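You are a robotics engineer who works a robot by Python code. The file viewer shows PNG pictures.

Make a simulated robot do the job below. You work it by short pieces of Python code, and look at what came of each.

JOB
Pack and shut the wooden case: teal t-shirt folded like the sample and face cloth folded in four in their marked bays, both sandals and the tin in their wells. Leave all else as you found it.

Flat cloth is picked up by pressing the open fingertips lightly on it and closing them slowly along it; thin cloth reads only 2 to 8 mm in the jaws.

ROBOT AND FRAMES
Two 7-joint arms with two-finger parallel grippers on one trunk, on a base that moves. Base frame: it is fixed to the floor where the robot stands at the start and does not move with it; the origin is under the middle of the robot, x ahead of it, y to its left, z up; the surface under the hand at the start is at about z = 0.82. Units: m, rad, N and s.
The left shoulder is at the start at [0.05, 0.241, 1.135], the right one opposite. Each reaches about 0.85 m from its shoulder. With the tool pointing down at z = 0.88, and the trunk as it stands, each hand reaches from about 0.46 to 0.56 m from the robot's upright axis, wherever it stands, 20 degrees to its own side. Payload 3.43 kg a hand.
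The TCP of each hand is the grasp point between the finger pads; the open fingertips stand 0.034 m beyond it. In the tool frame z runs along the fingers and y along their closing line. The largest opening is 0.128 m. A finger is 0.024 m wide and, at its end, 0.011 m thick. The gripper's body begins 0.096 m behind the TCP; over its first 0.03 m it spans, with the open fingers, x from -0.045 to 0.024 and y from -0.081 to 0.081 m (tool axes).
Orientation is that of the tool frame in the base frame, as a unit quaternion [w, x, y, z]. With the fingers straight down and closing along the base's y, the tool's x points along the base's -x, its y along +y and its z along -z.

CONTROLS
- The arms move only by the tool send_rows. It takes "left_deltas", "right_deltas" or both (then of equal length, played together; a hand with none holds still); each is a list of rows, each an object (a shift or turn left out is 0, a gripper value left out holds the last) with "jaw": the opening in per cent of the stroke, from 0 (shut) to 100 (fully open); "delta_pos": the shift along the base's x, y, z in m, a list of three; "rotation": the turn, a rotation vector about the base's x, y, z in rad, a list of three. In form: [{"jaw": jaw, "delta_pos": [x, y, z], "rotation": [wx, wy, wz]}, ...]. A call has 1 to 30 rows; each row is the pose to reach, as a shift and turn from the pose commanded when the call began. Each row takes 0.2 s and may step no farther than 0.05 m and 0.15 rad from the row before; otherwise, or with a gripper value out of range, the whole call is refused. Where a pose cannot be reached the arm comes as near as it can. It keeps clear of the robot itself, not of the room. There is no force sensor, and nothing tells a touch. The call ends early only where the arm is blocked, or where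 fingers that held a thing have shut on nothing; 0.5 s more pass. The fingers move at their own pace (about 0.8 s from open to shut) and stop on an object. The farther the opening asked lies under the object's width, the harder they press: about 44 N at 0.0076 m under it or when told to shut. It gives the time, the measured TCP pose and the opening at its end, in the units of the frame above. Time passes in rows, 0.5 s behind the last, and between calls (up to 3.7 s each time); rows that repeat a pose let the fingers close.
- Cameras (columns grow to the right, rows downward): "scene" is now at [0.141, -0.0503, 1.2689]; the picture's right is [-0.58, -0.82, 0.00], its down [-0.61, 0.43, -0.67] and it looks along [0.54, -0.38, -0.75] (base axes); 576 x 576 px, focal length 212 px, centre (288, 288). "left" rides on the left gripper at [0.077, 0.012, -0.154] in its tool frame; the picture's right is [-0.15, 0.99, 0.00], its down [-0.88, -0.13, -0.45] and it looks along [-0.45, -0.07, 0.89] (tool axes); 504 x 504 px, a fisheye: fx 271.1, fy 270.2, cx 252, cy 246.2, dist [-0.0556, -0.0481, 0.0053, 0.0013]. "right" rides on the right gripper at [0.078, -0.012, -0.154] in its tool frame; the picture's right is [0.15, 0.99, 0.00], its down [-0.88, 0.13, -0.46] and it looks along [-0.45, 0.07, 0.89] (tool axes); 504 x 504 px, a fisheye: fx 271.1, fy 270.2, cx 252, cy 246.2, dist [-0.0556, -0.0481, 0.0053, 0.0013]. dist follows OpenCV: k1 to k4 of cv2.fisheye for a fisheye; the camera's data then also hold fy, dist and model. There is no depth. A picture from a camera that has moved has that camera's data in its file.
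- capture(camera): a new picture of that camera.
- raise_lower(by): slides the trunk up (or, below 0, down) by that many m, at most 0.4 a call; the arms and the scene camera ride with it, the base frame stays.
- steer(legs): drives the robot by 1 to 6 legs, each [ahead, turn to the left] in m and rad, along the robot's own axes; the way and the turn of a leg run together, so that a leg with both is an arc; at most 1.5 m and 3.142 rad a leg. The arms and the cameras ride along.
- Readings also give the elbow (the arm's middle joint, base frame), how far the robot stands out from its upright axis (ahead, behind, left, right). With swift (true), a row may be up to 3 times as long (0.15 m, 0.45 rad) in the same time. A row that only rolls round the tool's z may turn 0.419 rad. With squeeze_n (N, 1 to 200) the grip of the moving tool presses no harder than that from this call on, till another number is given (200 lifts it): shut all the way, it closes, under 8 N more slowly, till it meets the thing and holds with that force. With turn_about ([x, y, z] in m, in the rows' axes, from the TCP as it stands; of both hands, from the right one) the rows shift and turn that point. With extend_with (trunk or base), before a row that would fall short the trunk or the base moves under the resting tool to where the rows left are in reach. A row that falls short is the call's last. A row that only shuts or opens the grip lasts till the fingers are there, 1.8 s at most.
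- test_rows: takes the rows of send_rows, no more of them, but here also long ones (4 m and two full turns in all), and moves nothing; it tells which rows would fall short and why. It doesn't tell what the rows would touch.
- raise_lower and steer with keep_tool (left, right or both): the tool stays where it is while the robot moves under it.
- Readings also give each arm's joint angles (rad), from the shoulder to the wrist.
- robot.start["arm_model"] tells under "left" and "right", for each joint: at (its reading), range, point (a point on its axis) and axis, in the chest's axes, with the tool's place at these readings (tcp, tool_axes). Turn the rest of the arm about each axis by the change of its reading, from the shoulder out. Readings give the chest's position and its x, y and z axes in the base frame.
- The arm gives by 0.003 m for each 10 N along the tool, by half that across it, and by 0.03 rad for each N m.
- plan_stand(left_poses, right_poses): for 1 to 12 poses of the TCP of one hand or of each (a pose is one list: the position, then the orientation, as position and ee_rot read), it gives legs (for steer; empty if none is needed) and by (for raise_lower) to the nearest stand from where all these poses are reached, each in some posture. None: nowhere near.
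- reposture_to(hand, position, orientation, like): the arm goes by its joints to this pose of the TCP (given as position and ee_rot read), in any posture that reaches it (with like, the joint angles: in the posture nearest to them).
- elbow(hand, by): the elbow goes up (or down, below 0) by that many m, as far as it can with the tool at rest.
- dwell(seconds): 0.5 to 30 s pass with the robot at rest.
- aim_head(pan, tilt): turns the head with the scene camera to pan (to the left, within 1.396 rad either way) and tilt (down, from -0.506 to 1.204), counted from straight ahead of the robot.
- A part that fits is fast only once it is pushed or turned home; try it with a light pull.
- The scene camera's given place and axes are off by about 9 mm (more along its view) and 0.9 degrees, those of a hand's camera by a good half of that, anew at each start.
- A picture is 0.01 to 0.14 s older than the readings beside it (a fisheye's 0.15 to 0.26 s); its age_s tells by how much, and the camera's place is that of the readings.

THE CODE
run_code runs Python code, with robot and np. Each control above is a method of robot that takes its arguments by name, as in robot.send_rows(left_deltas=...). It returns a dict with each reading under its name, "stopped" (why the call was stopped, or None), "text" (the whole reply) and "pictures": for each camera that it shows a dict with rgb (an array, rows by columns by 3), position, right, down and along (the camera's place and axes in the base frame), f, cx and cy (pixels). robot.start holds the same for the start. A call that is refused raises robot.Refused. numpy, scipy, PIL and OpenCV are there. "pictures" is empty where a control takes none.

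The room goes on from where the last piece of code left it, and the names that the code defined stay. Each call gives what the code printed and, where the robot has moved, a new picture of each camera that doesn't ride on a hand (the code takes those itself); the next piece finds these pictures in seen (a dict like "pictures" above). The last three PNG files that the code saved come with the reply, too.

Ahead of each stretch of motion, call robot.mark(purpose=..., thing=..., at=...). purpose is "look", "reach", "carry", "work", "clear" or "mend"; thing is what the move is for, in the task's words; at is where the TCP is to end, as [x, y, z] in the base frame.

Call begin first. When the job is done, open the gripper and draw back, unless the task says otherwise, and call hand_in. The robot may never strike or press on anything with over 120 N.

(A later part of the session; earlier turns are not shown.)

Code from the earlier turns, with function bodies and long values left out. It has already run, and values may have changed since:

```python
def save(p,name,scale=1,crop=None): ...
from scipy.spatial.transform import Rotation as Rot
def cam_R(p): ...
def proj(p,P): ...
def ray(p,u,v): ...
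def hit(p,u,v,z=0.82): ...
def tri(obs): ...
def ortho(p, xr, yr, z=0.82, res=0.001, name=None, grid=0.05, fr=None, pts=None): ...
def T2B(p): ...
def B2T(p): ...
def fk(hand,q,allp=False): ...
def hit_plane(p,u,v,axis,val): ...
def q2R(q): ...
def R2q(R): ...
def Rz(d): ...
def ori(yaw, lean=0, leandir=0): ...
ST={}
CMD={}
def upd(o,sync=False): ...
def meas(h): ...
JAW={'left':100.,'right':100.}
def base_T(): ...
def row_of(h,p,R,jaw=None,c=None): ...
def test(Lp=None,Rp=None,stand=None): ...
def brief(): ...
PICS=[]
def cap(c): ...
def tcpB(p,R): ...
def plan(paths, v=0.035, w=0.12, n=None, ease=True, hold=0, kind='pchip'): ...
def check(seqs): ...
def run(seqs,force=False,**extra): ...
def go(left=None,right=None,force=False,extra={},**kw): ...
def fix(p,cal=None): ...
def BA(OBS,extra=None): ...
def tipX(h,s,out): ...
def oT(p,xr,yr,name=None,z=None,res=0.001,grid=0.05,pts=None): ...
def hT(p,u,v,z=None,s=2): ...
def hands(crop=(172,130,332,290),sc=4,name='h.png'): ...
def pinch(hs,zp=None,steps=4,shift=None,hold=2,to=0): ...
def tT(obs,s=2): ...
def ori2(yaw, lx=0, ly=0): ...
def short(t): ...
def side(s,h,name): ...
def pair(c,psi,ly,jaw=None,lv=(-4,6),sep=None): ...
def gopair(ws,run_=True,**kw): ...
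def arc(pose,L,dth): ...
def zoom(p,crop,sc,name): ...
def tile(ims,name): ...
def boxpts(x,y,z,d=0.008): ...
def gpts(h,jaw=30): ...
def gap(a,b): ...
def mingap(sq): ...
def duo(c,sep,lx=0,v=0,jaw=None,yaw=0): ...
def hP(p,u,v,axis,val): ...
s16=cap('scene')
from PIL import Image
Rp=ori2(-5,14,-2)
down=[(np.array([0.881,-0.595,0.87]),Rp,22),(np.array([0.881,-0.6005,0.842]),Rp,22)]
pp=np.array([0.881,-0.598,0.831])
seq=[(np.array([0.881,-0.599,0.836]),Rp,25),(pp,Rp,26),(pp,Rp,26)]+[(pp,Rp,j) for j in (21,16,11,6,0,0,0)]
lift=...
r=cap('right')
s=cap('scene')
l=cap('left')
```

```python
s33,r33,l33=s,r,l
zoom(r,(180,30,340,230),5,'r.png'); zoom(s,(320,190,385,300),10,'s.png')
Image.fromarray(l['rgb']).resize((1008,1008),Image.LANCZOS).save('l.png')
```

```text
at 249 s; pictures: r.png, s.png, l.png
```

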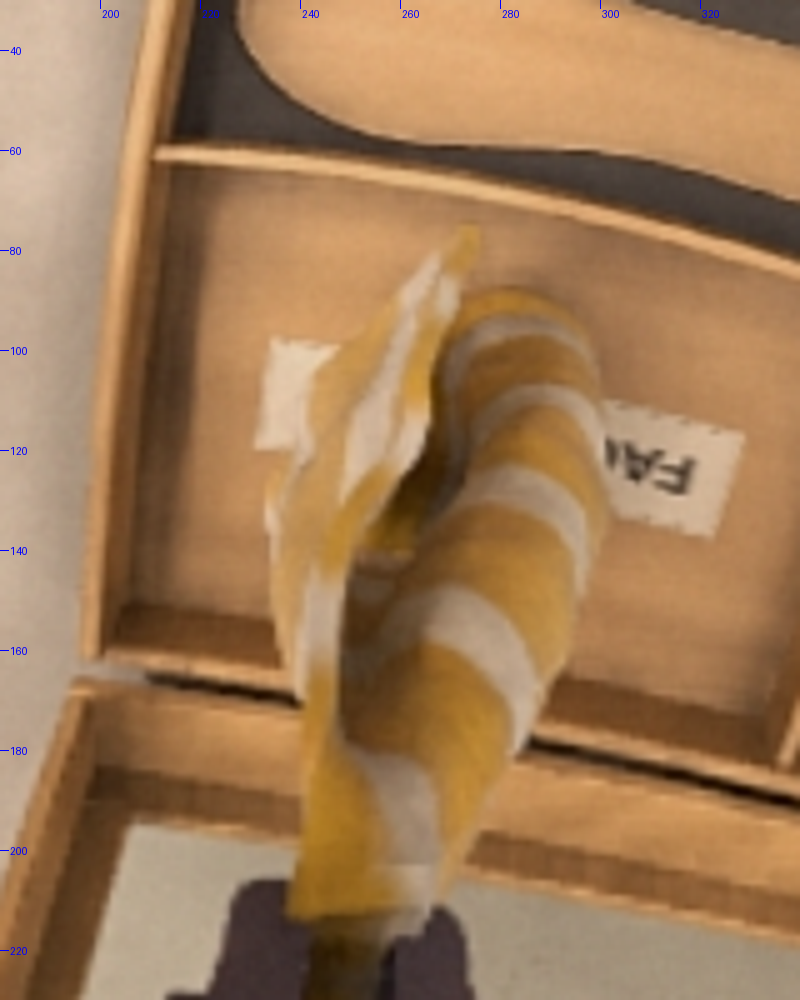

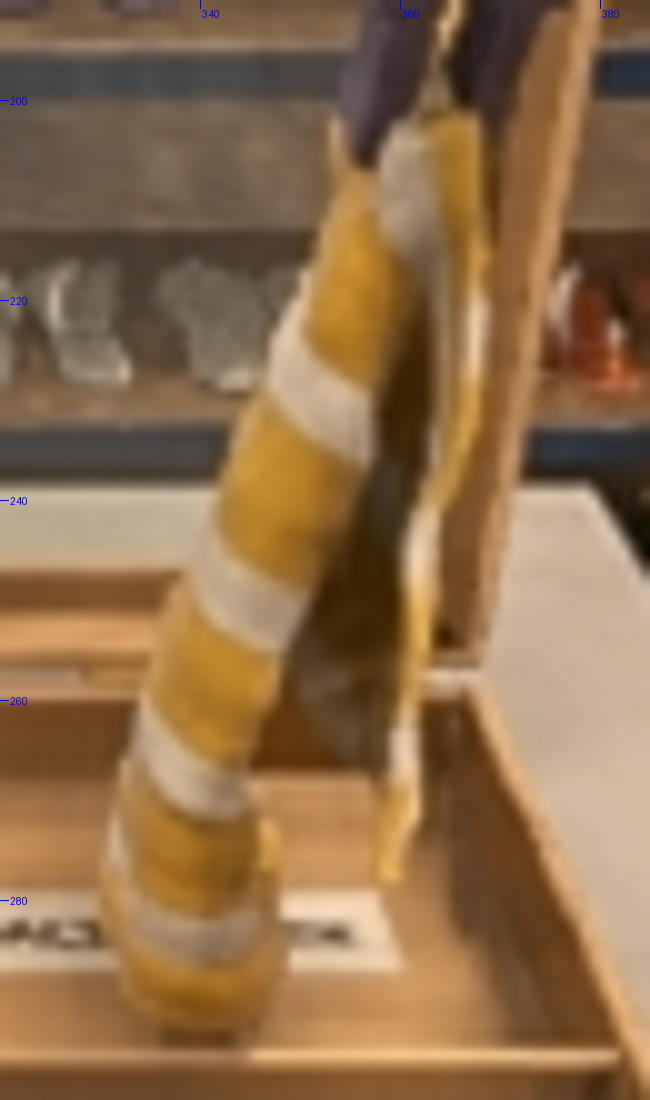

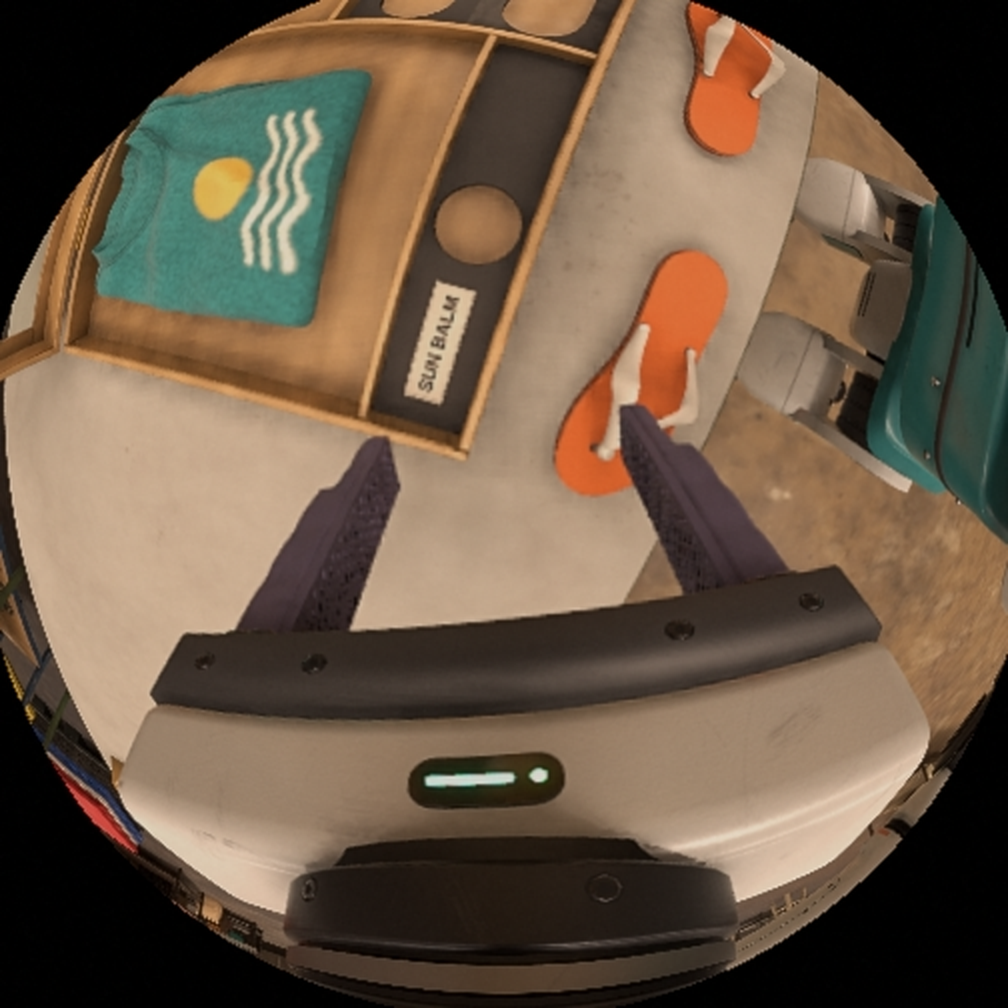

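```python
import linecache
ks=[k for k in linecache.cache if k.startswith('code')]
print(len(ks))
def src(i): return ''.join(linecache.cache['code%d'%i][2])
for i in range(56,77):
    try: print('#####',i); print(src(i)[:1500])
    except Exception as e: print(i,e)
```

```text
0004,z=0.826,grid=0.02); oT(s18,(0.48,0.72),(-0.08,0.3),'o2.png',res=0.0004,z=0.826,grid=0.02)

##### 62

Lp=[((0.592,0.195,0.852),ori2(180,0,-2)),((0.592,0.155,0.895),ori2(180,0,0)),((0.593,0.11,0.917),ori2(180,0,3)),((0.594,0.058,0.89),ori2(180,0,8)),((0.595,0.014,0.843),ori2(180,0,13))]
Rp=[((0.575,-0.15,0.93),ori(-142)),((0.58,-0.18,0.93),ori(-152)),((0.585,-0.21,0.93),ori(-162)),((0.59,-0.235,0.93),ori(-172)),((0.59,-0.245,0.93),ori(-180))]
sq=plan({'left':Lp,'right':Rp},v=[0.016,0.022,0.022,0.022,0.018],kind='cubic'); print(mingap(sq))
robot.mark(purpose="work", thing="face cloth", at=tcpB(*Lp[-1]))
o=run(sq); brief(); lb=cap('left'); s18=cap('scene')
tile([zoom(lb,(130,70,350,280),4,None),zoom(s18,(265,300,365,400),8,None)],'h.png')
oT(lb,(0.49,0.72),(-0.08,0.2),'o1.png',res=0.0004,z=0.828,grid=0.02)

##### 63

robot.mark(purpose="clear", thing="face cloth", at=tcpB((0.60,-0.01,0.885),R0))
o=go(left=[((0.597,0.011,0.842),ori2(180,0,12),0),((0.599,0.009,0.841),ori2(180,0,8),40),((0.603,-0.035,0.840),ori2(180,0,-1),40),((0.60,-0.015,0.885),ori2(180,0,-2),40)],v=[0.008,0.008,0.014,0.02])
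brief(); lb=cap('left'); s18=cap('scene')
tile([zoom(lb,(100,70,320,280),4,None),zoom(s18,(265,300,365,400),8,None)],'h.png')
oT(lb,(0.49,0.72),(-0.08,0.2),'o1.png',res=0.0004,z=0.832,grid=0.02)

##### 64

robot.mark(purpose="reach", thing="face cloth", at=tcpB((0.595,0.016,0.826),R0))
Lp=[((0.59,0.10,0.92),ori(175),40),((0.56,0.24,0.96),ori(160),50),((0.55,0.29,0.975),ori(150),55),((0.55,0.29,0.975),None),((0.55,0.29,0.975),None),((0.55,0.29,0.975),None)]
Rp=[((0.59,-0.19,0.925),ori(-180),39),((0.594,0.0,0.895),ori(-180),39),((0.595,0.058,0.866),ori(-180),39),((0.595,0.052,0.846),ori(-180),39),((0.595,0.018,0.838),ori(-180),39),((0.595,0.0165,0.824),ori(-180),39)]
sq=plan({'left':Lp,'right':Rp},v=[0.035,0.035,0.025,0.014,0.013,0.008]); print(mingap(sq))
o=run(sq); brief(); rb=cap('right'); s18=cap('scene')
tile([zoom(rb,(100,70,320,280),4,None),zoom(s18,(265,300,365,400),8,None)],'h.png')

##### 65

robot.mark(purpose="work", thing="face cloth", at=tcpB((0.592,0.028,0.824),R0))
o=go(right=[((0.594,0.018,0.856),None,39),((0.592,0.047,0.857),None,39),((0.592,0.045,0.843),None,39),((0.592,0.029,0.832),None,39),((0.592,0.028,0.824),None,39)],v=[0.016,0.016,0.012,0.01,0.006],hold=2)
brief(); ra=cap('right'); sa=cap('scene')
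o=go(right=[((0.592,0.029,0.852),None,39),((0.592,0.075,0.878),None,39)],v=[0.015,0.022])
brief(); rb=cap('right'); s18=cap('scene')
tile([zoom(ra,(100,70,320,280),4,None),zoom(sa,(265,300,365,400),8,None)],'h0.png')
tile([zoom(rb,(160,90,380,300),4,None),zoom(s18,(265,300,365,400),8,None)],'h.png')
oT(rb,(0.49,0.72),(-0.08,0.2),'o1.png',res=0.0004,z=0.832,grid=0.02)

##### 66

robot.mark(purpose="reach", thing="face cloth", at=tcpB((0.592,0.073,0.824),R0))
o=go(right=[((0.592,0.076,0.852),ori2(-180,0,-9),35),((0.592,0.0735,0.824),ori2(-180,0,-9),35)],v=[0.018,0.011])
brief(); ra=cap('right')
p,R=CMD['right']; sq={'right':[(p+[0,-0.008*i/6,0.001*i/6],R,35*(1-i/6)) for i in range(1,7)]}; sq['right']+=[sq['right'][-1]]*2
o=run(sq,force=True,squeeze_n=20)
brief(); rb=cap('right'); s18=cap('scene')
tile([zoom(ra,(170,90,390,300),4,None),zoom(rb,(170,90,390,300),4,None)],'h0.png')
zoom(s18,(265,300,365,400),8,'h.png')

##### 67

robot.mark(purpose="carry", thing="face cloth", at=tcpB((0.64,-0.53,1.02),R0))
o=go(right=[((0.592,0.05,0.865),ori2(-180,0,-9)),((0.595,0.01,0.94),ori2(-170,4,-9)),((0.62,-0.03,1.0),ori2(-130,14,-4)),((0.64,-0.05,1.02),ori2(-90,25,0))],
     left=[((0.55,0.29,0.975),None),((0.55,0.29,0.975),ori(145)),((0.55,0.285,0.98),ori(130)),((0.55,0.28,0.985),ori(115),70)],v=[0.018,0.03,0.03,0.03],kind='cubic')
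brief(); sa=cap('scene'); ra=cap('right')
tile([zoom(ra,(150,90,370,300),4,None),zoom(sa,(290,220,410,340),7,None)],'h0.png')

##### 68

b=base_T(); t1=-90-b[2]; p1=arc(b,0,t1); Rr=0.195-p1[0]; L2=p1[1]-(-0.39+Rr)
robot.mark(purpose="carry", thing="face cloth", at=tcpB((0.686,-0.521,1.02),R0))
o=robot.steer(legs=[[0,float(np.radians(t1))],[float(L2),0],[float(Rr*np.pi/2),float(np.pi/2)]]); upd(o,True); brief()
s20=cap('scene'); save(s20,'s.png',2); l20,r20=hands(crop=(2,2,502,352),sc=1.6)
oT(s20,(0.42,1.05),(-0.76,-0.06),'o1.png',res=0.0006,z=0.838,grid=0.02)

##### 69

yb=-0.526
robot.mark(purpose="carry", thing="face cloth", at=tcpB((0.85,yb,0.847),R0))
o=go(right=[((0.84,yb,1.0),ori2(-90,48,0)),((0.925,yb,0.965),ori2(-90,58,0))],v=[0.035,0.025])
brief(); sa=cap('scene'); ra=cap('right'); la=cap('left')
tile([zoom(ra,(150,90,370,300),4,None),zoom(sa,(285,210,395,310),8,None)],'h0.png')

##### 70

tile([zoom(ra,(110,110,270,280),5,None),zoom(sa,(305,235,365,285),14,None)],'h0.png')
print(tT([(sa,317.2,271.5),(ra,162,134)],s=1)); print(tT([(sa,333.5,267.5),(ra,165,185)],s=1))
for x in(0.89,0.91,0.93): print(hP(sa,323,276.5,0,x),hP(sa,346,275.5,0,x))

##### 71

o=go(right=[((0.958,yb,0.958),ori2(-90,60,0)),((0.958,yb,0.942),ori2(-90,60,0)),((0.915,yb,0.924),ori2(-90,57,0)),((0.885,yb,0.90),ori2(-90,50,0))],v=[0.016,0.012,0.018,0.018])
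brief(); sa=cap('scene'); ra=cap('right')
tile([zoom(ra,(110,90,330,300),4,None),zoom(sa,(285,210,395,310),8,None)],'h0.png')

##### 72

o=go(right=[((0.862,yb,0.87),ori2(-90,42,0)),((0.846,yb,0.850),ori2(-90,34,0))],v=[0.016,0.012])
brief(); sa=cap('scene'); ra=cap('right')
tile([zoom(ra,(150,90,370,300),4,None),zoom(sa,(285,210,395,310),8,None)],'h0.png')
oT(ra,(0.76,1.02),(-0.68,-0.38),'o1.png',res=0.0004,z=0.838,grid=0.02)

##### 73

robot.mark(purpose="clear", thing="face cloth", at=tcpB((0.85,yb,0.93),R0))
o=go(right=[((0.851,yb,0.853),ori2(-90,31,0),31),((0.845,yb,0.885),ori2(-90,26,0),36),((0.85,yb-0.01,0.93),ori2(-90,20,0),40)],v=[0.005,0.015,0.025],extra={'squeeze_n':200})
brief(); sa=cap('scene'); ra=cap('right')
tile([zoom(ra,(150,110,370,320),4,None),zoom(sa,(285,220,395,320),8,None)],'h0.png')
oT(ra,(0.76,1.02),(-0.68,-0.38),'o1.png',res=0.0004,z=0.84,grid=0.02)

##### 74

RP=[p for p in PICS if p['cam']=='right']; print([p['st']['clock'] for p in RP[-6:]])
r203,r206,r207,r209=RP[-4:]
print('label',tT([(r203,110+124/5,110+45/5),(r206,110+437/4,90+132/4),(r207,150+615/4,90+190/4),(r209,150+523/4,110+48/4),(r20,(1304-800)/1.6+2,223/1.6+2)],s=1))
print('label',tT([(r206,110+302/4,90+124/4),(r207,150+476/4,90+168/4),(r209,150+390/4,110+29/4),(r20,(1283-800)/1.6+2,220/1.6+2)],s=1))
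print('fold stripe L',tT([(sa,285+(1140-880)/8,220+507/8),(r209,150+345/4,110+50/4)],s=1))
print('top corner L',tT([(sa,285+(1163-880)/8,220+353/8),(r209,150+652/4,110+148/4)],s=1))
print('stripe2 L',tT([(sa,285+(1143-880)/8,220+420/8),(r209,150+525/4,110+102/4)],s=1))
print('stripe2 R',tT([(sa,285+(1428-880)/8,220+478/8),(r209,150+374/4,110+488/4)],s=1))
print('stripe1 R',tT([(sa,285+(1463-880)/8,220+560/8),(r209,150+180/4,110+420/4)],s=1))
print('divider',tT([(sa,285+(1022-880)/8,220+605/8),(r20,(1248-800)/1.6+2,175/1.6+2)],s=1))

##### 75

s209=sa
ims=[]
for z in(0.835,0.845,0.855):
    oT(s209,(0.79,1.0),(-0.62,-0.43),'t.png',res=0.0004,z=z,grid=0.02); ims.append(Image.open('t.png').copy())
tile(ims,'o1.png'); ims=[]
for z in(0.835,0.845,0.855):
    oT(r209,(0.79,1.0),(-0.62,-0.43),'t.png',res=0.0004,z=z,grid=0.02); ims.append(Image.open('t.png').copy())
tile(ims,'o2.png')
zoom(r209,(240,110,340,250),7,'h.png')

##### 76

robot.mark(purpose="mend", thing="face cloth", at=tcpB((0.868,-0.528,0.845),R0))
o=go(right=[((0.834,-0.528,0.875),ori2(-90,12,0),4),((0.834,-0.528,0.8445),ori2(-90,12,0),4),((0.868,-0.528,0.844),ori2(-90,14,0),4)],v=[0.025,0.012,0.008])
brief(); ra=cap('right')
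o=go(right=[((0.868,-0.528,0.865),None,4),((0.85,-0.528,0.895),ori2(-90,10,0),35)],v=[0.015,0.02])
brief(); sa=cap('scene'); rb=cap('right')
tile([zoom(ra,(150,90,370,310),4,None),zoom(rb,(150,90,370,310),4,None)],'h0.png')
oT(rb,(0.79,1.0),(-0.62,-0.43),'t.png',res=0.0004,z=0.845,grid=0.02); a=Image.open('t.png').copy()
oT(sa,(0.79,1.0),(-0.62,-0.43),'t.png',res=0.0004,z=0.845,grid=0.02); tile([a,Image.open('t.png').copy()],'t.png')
at 249 s; pictures: none, as the robot has not moved
```

```python
last=None
for i,p in enumerate(PICS):
    if p['cam']=='scene':
        pos=np.round(B2T(np.array(p['position'])),2)
        if last is None or np.linalg.norm(pos-last)>0.03:
            print(i,p['st']['clock'],pos,np.round(B2T(np.array(p['along'])),2)); last=pos
```

```text
0 11.2 [0.27 0.39 1.28] [ 0.73 -0.02 -0.68]
24 33.2 [0.41 0.39 1.28] [ 0.73 -0.   -0.68]
36 49.0 [0.37 0.42 1.28] [ 0.71  0.15 -0.68]
49 66.5 [0.36 0.32 1.28] [ 0.65 -0.33 -0.68]
63 100.6 [ 0.41 -0.25  1.28] [ 0.73  0.03 -0.68]
73 124.0 [0.31 0.08 1.28] [ 0.73  0.   -0.68]
118 199.7 [ 0.37 -0.38  1.28] [ 0.73  0.01 -0.68]
at 249 s; pictures: none, as the robot has not moved
```

```python
save(s16,'s16.png',2)
s,r=s33,r33
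for n,a,b in [('flap corner',(359,278),(274,76)),('tube bottom',(338,292),(280,88)),('tube s5',(338,284),(282,95)),('tube s4',(339,269),(286,109)),('tube s3',(344,251),(283,127)),('tube s2',(351,230),(273,153)),('edge w1',(367.5,222),(244,155)),('edge w2',(362,244),(263,117)),('edge w3',(360.5,265),(270,90))]:
    print(n,tT([(s,*a),(r,*b)],s=1))
zoom(r,(180,30,340,300),4,'r.png')
```

```text
flap corner (array([ 0.8063, -0.5595,  0.9161]), [(-2.3, -0.8), (-4.4, -2.9)])
tube bottom (array([ 0.847 , -0.5358,  0.8215]), [(1.6, 0.6), (2.9, 1.8)])
tube s5 (array([ 0.8511, -0.5322,  0.8506]), [(1.7, 0.6), (3.1, 2.0)])
tube s4 (array([ 0.8557, -0.5273,  0.9037]), [(1.5, 0.6), (2.9, 2.1)])
tube s3 (array([ 0.859 , -0.5316,  0.9619]), [(1.3, 0.6), (2.7, 2.1)])
tube s2 (array([ 0.8628, -0.54  ,  1.0208]), [(1.3, 0.6), (3.2, 2.6)])
edge w1 (array([ 0.8519, -0.5672,  1.049 ]), [(-0.5, -0.2), (-1.2, -0.9)])
edge w2 (array([ 0.8349, -0.5596,  0.9999]), [(-1.0, -0.4), (-2.3, -1.6)])
edge w3 (array([ 0.8182, -0.5602,  0.9492]), [(-2.0, -0.7), (-4.1, -2.7)])
at 249 s; pictures: s16.png, r.png
```

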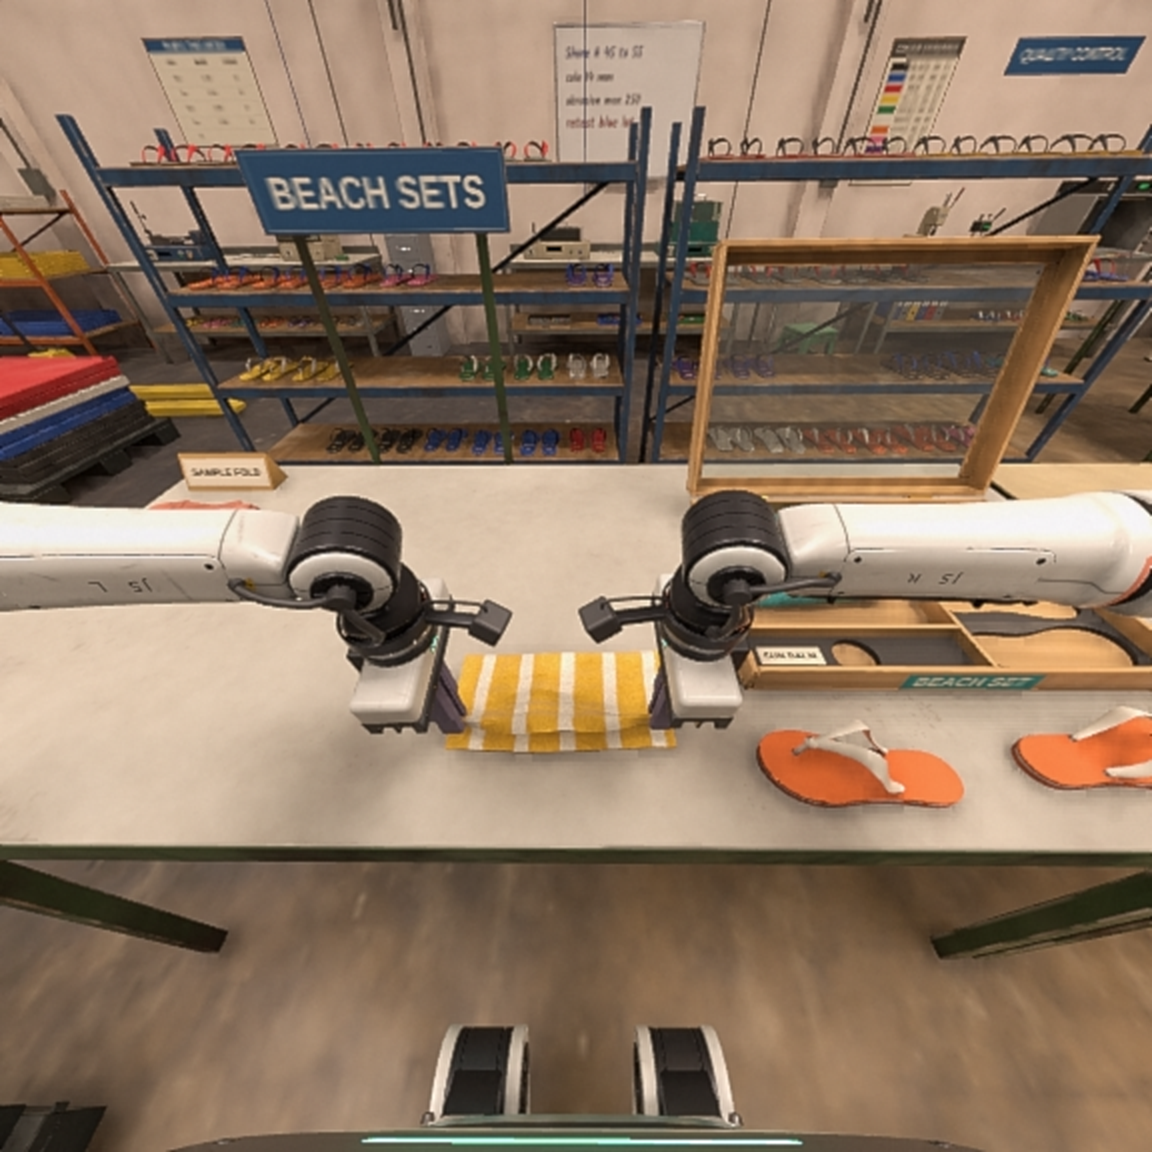

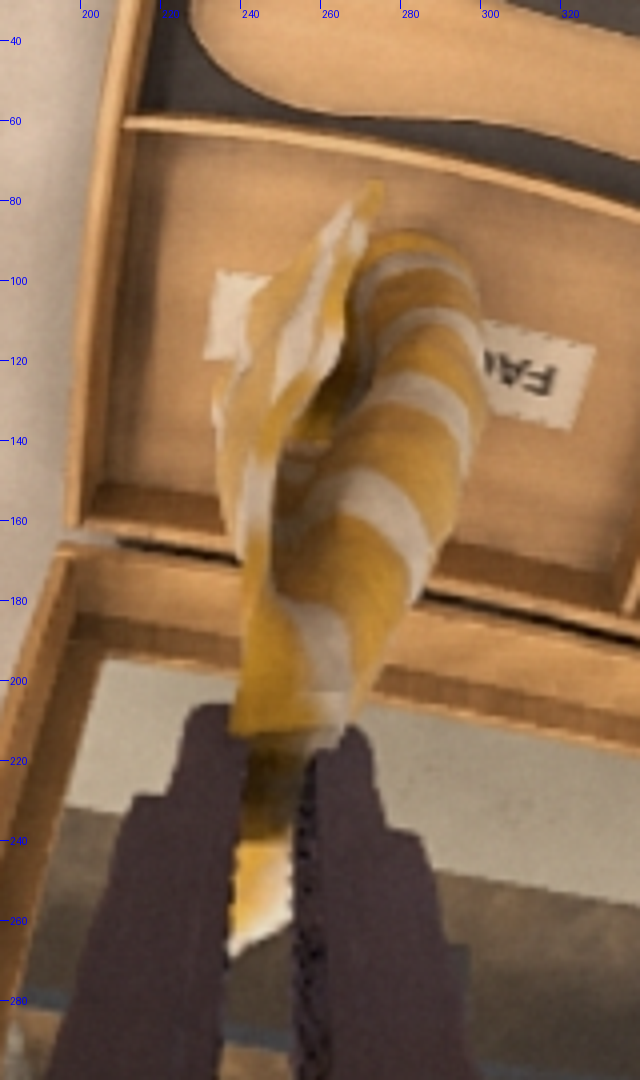

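```python
Rp=[((0.87,-0.55,1.15),ori2(-8,26,-2),0),((0.80,-0.51,1.19),ori2(-45,26,0),0),((0.70,-0.455,1.195),ori2(-90,22,0),0)]
Lp=[((0.615,-0.19,0.99),ori2(110,2,-10),65),((0.65,-0.205,1.01),ori2(100,6,-32),55),((0.68,-0.225,1.04),ori2(90,10,-55),50)]
sq=plan({'left':Lp,'right':Rp},v=0.028,w=0.12,kind='cubic'); print(len(sq['left']),mingap(sq),check(sq))
robot.mark(purpose='mend',thing='face cloth',at=list(map(float,tcpB(np.array(Rp[-1][0]),Rp[-1][1]))))
o=run(sq,squeeze_n=25); brief()
r=cap('right'); s=cap('scene'); l=cap('left')
save(s,'s.png',2); save(l,'l.png',2); save(r,'r.png',2)
```

```text
16 0.2369813171167493 every row is in reach
t 253.3 base [ 0.202 -0.386  0.333] chest z 1.1353 out [0.52, 0.28, 0.59, 0.39] stopped None
left tip [ 0.6804 -0.2253  1.0401] err [ 0.4 -0.3  0.1] dir [ 0.17 -0.81 -0.56] w 0.066 q [1.475, 1.21, -1.272, 1.812, -0.848, 1.089, -0.995] elb [0.38 0.14 1.13]
right tip [ 0.7    -0.4554  1.1949] err [ 0.  -0.4 -0.1] dir [ 0.37 -0.   -0.93] w 0.0042 q [2.239, 0.333, -1.473, 1.4, -1.333, 1.805, -0.459] elb [ 0.49 -0.71  1.32]
at 255 s; pictures: scene, s.png, l.png, r.png
```

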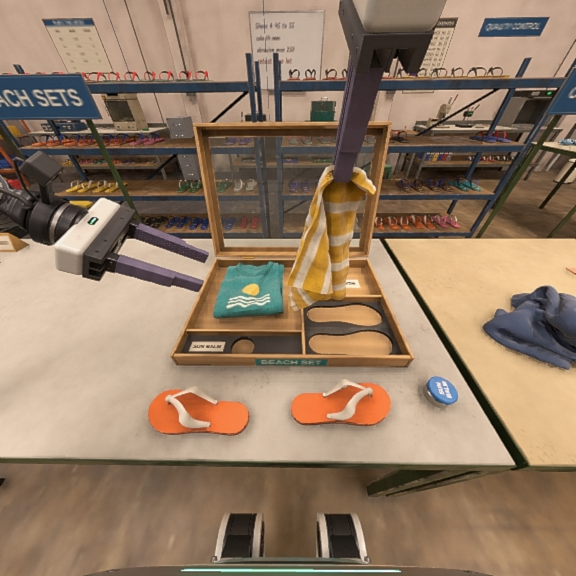

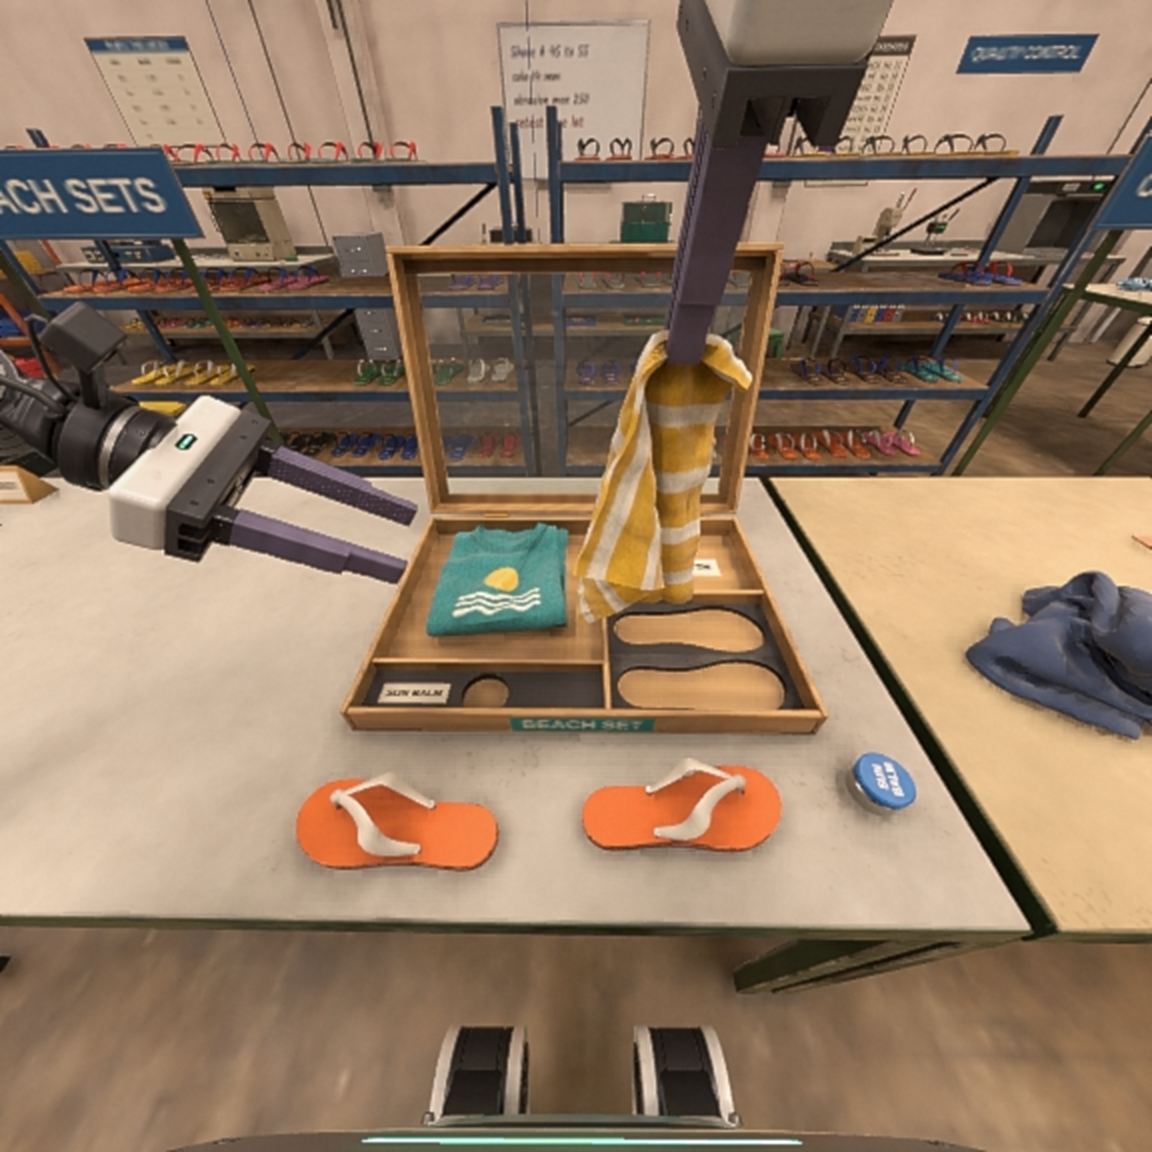

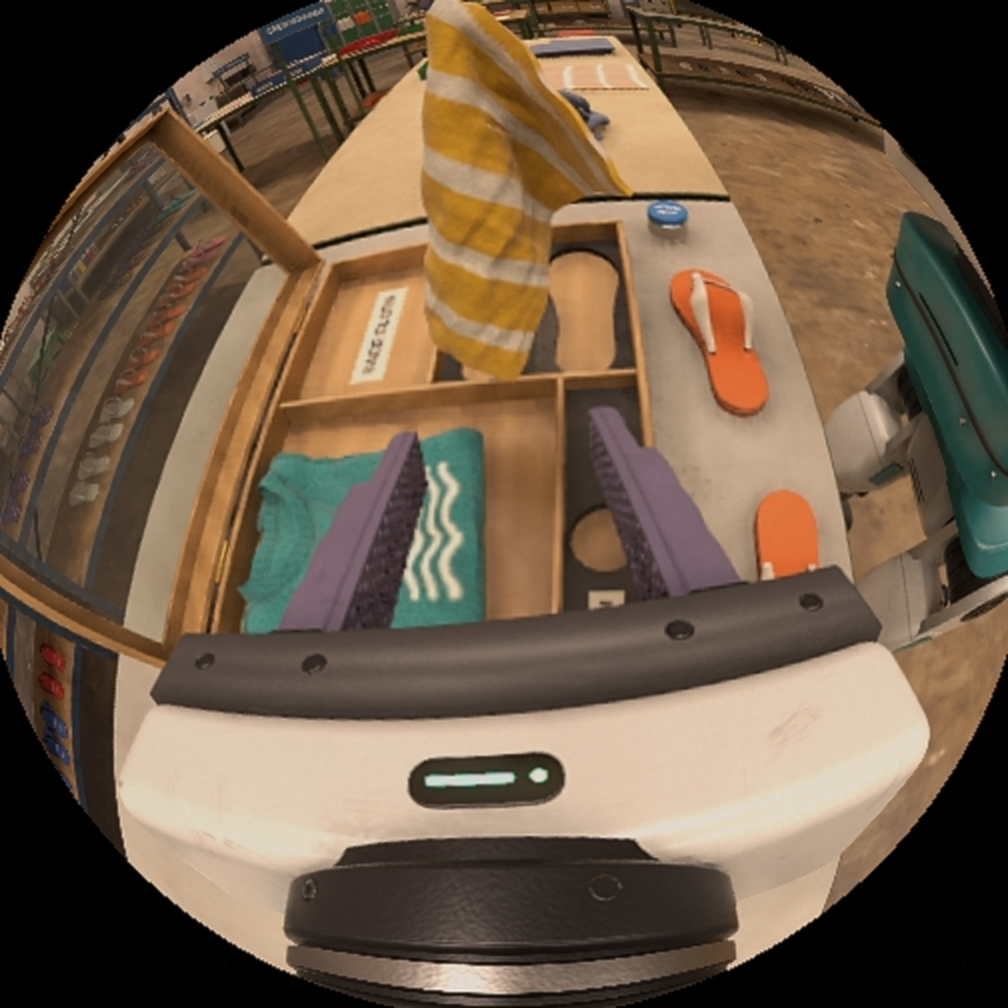

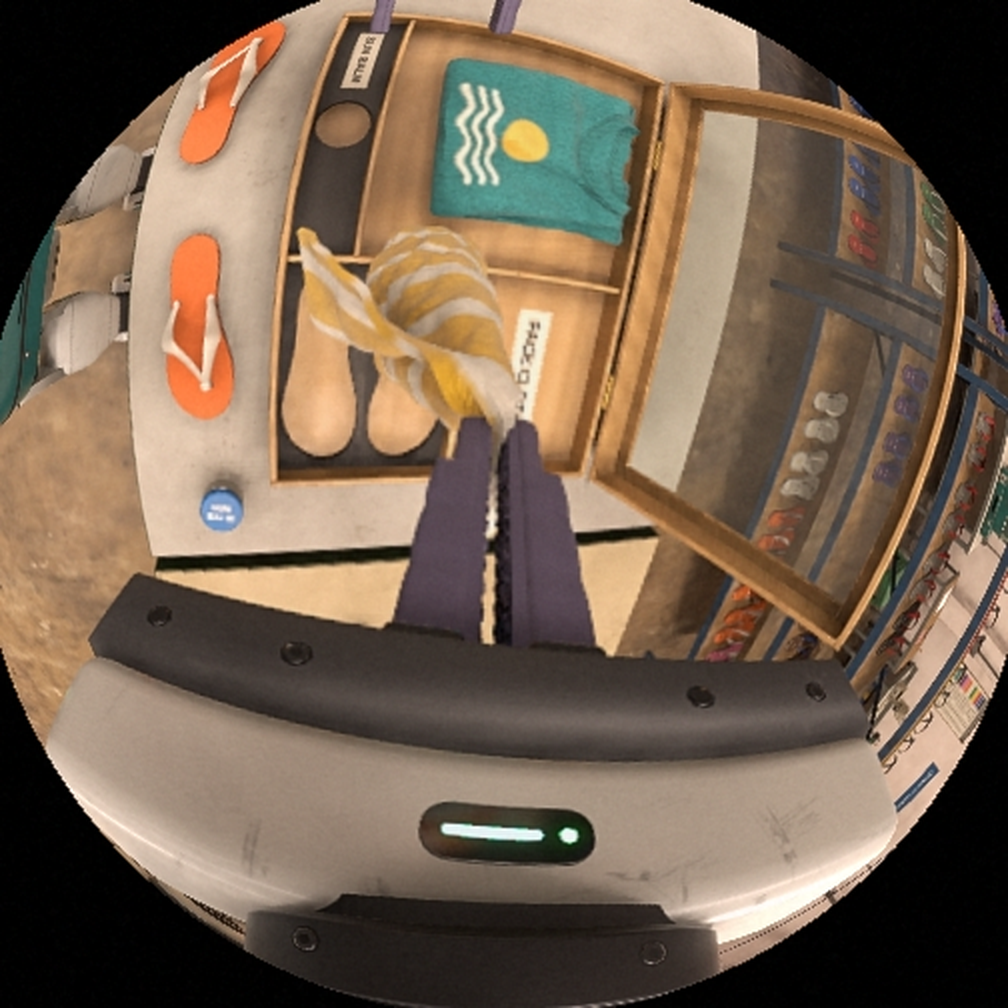

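```python
s34,r34,l34=s,r,l
zoom(s,(275,255,355,325),12,'s.png'); zoom(l,(245,30,335,130),9,'l.png'); zoom(r,(135,100,225,190),10,'r.png')
print(tT([(s,293,311),(l,317,97),(r,151,114)],s=1))
```

```text
(array([ 0.6125, -0.3898,  1.0325]), [(0.4, -13.2), (2.0, 12.4), (-13.1, 6.0)])
at 255 s; pictures: s.png, l.png, r.png
```

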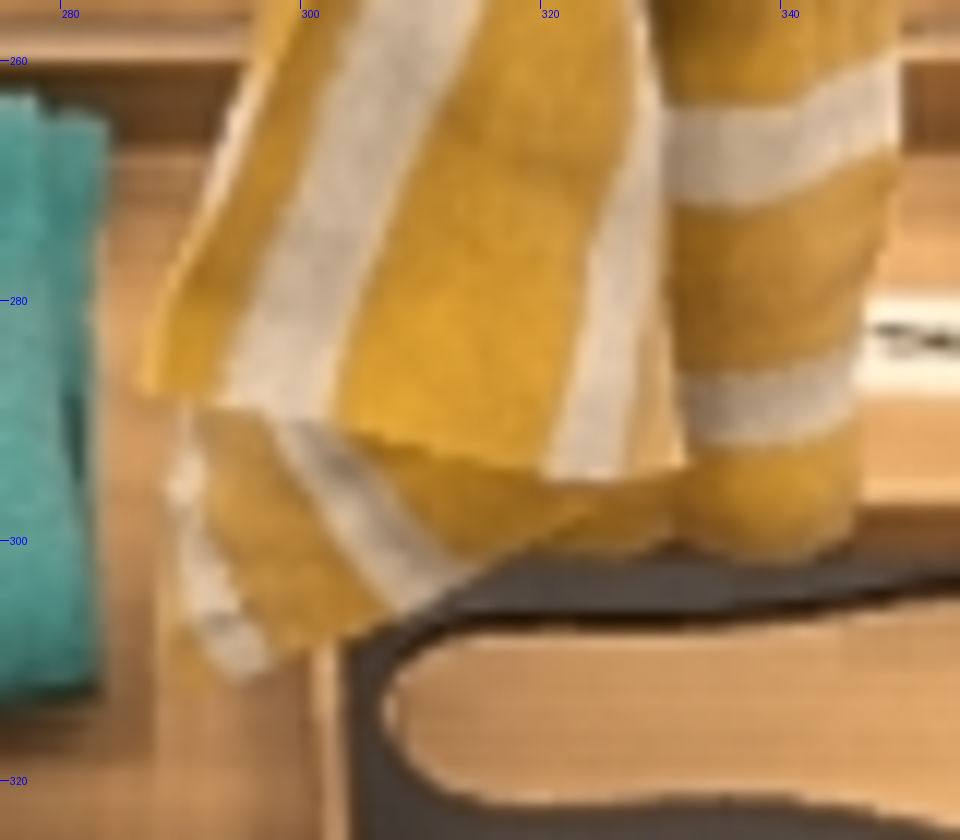

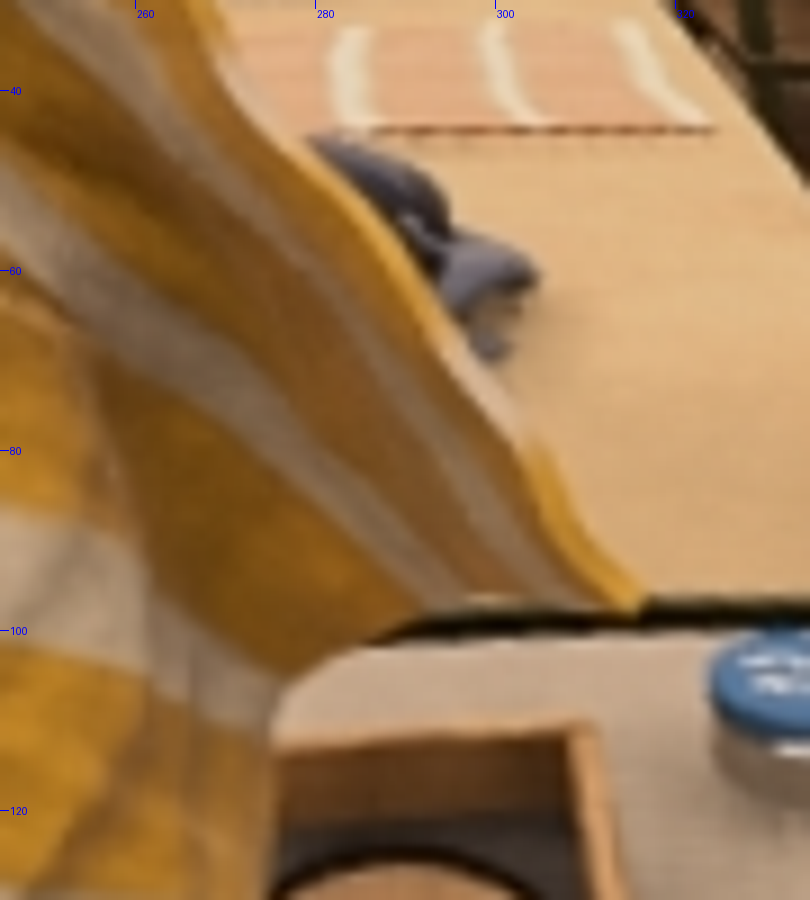

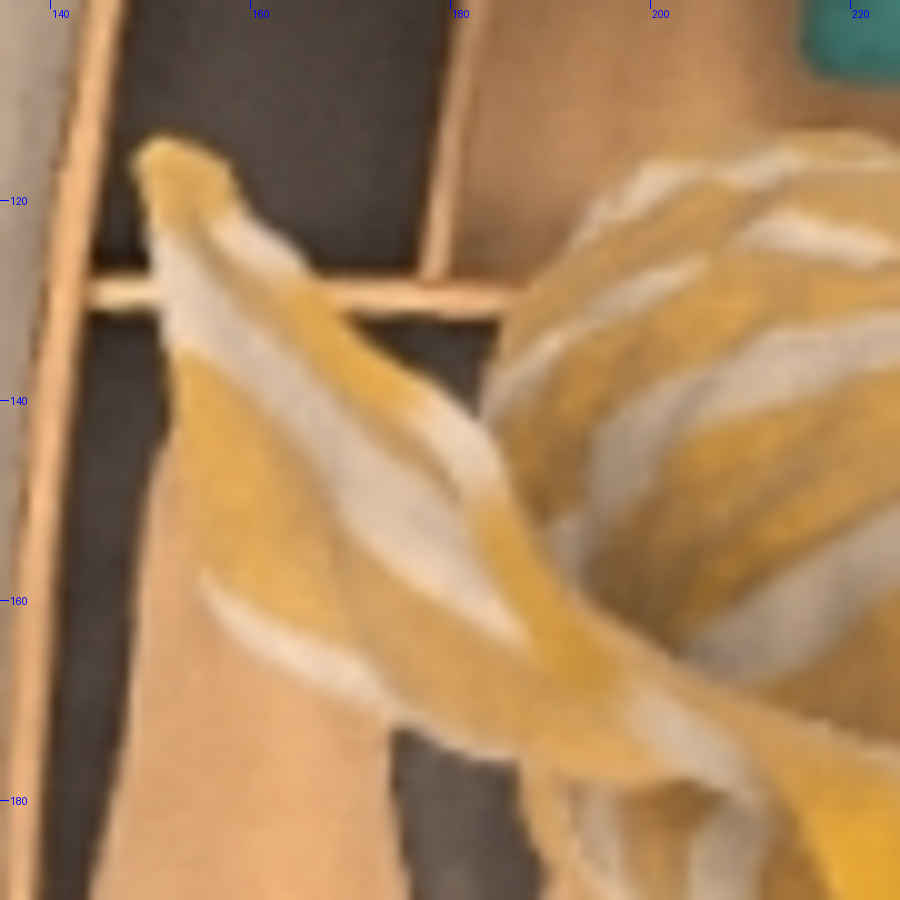

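```python
pts={}
for n,a,b,c in [('a2',(287,287.5),(316.5,98),(149.5,114.5)),('s1',(297.5,289.5),(307,97),(151.5,129)),('s2',(323.5,294.5),(294.5,97),(156.5,161)),('A1',(292,273),(304,79),(157,121.5)),('A2',(297,260),(294,66),(164,128))]:
    X,e=tT([(s,*a),(l,*b),(r,*c)],s=1); pts[n]=X; print(n,X,e)
eA=pts['A2']-pts['a2']; eA/=np.linalg.norm(eA); eS=pts['s2']-pts['a2']; eS/=np.linalg.norm(eS)
n=np.cross(eA,eS); print(eA,eS,eA@eS,n/np.linalg.norm(n))
print('b2',tT([(s,290,313),(l,256,190)],s=1))
print(np.linalg.norm(pts['a2']-meas('right')[0]))
```

```text
a2 [ 0.6195 -0.3816  1.0523] [(1.2, -1.7), (-3.8, 1.8), (-5.4, -0.9)]
s1 [ 0.6265 -0.3994  1.0428] [(1.7, -2.3), (-1.2, 2.3), (-3.3, -1.1)]
s2 [ 0.6401 -0.4445  1.0178] [(0.9, -1.8), (0.3, 1.8), (-1.5, -0.2)]
A1 [ 0.6292 -0.3895  1.0748] [(1.3, -2.4), (-2.8, 2.4), (-5.2, -0.8)]
A2 [ 0.6375 -0.3961  1.0918] [(0.7, -1.7), (-2.7, 1.6), (-4.6, -0.4)]
[ 0.39330759 -0.31683111  0.86309165] [ 0.27599414 -0.84271997 -0.4622232 ] -0.02339048560360814 [ 0.87403039  0.42011907 -0.2440714 ]
b2 (array([ 0.7147, -0.3858,  0.8853]), [(1.0, -1.8), (2.4, 2.2)])
0.17968888525302038
at 255 s; pictures: none, as the robot has not moved
```

```python
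z=eS.copy(); x=eA-z*(eA@z); x/=np.linalg.norm(x); Rg=np.c_[x,np.cross(z,x),z]
print(np.round(CMD['left'][1],2)); print(np.round(Rg,2))
a2=np.array([0.619,-0.381,1.052]); tg=a2+0.024*z+0.014*x
Lp=[(tg-0.075*z,Rg,45),(tg,Rg,40)]
sq=plan({'left':Lp},v=[0.035,0.022],w=0.12,kind='cubic'); print(len(sq['left']),mingap(sq))
robot.mark(purpose='mend',thing='face cloth',at=list(map(float,tcpB(tg,Rg))))
o=run(sq); brief()
r=cap('right'); s=cap('scene'); l=cap('left')
zoom(s,(235,220,375,340),7,'s.png'); zoom(l,(170,110,340,290),5,'l.png'); zoom(r,(100,60,240,200),6,'r.png')
```

```text
[[-0.   -0.98  0.17]
 [-0.57 -0.14 -0.81]
 [ 0.82 -0.1  -0.56]]
[[ 0.4  -0.87  0.28]
 [-0.34 -0.42 -0.84]
 [ 0.85  0.24 -0.46]]
10 0.11790897011189584
t 258.3 base [ 0.202 -0.386  0.333] chest z 1.1347 out [0.51, 0.28, 0.54, 0.39] stopped None
left tip [ 0.6314 -0.4062  1.0525] err [ 0.1 -0.3 -0.3] dir [ 0.28 -0.84 -0.46] w 0.052 q [1.655, 0.96, -1.508, 2.218, -1.461, 0.555, 0.29] elb [0.45 0.1  1.15]
right tip [ 0.7001 -0.4552  1.1951] err [ 0.1 -0.2  0.1] dir [ 0.37 -0.   -0.93] w 0.0042 q [2.241, 0.332, -1.473, 1.398, -1.333, 1.805, -0.463] elb [ 0.49 -0.71  1.32]
at 258 s; pictures: scene, s.png, l.png, r.png
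```

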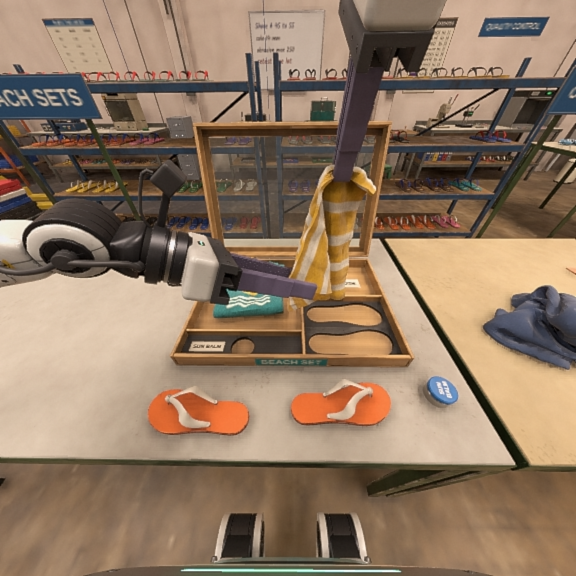

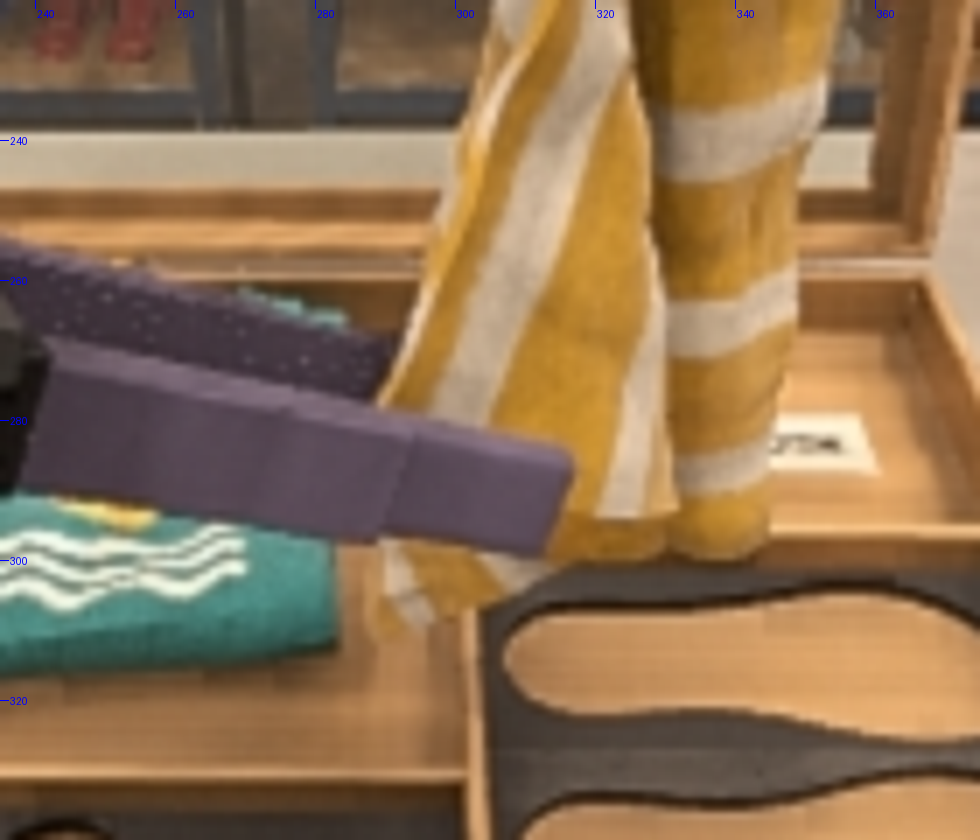

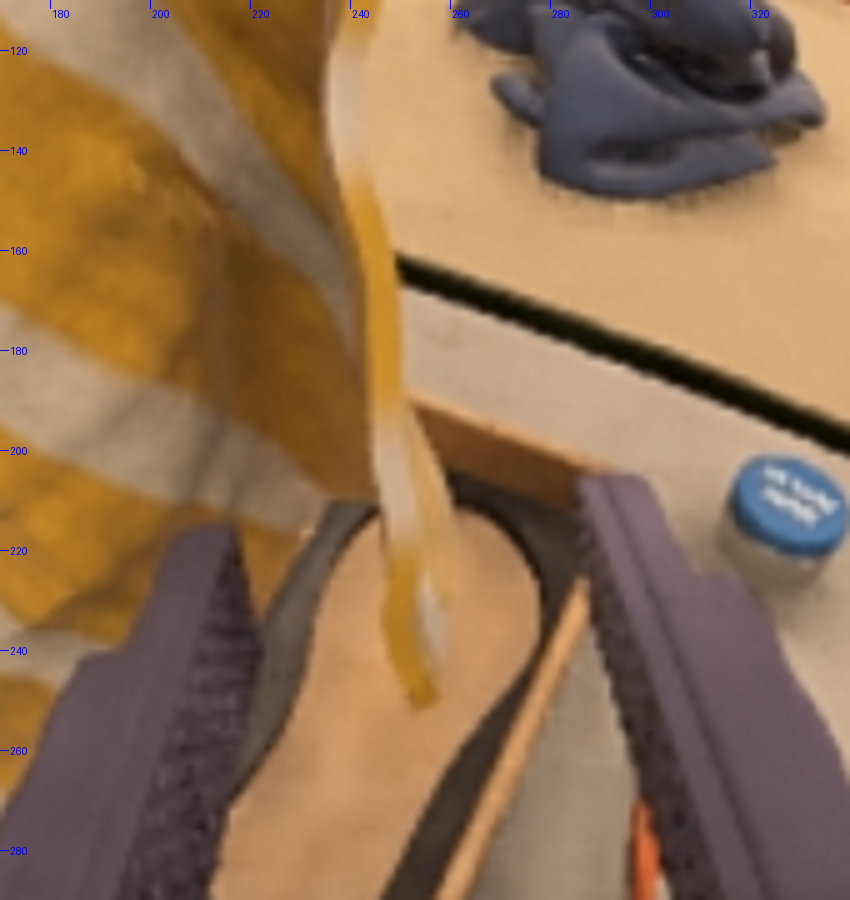

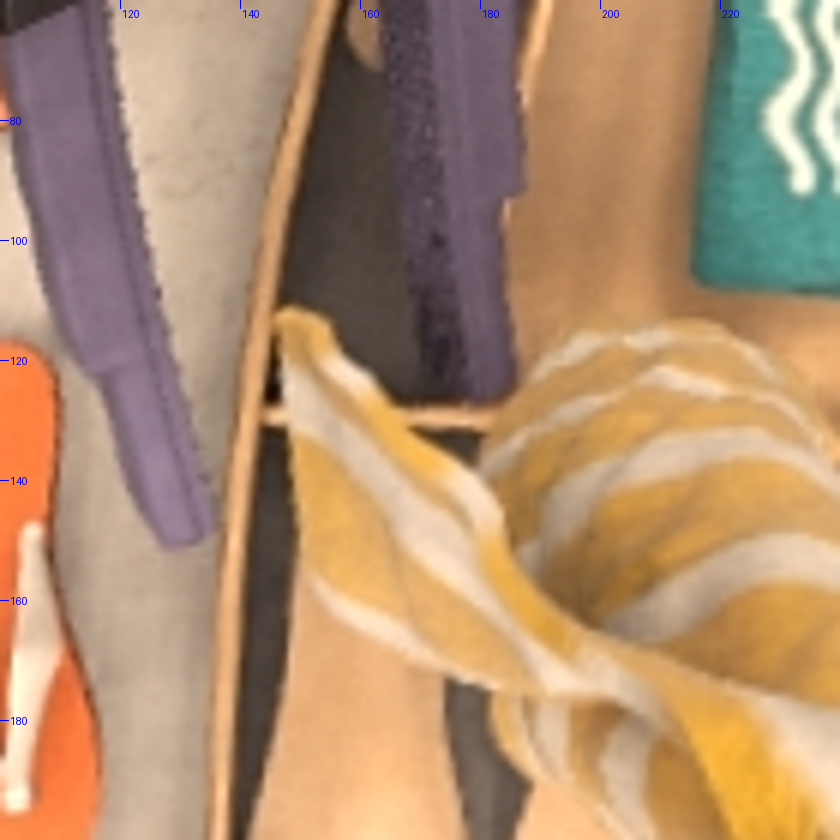

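```python
pL,RL=CMD['left']; pR,RR=CMD['right']
Lf,Rf=duo((0.66,-0.375,1.16),0.165,16,12)
c0=(pL+pR)/2; d0=pL-pR; c1=(Lf[0]+Rf[0])/2; d1=Lf[0]-Rf[0]
from scipy.spatial.transform import Slerp
def sl(Ra,Rb,f): return Slerp([0,1],Rot.from_matrix([Ra,Rb]))([f]).as_matrix()[0]
Lp=[];Rp=[]
for f in (0.25,0.5,0.75,1.0):
    d=d0*(1-f)+d1*f; d*= (0.163 if f<1 else 0.165)/np.linalg.norm(d); c=c0*(1-f)+c1*f
    Lp.append((c+d/2,sl(RL,Lf[1],f),0)); Rp.append((c-d/2,sl(RR,Rf[1],f),0))
JAW['left']=0
sq=plan({'left':Lp,'right':Rp},v=0.03,w=0.1,kind='cubic'); JAW['left']=40
print(len(sq['left']),mingap(sq),check(sq))
if mingap(sq)>0.02:
    robot.mark(purpose='mend',thing='face cloth',at=list(map(float,tcpB(Lf[0],Lf[1]))))
    run({'left':[(pL,RL,0)]},force=True,squeeze_n=25); brief()
    if ST['left_width']>0.0008:
        run(sq); brief()
r=cap('right'); s=cap('scene'); l=cap('left')
save(s,'s.png',2); tile([zoom(l,(100,0,400,300),3,None),zoom(r,(100,0,400,300),3,None)],'h.png')
```

```text
13 0.027427997903806955 every row is in reach
t 260.8 base [ 0.202 -0.386  0.333] chest z 1.1347 out [0.51, 0.28, 0.54, 0.39] stopped None
left tip [ 0.6313 -0.4062  1.0524] err [ 0.1 -0.3 -0.5] dir [ 0.28 -0.84 -0.46] w 0.0029 q [1.655, 0.96, -1.508, 2.22, -1.463, 0.555, 0.291] elb [0.45 0.1  1.15]
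right tip [ 0.7001 -0.4553  1.195 ] err [ 0.1 -0.3 -0. ] dir [ 0.37 -0.   -0.93] w 0.0042 q [2.241, 0.332, -1.473, 1.398, -1.333, 1.805, -0.463] elb [ 0.49 -0.71  1.32]
t 263.8 base [ 0.202 -0.386  0.333] chest z 1.1353 out [0.48, 0.28, 0.46, 0.45] stopped None
left tip [ 0.6599 -0.2924  1.16  ] err [-0.1  0.1 -0. ] dir [ 0.27 -0.2  -0.94] w 0.0029 q [2.171, 0.581, -1.438, 1.648, -1.185, 1.669, -0.38] elb [0.47 0.01 1.29]
right tip [ 0.6602 -0.4576  1.1599] err [ 0.2 -0.1 -0.1] dir [ 0.28  0.2  -0.94] w 0.0042 q [2.14, 0.536, -1.391, 1.641, -1.218, 1.686, -0.321] elb [ 0.49 -0.77  1.29]
at 266 s; pictures: scene, s.png, h.png
```

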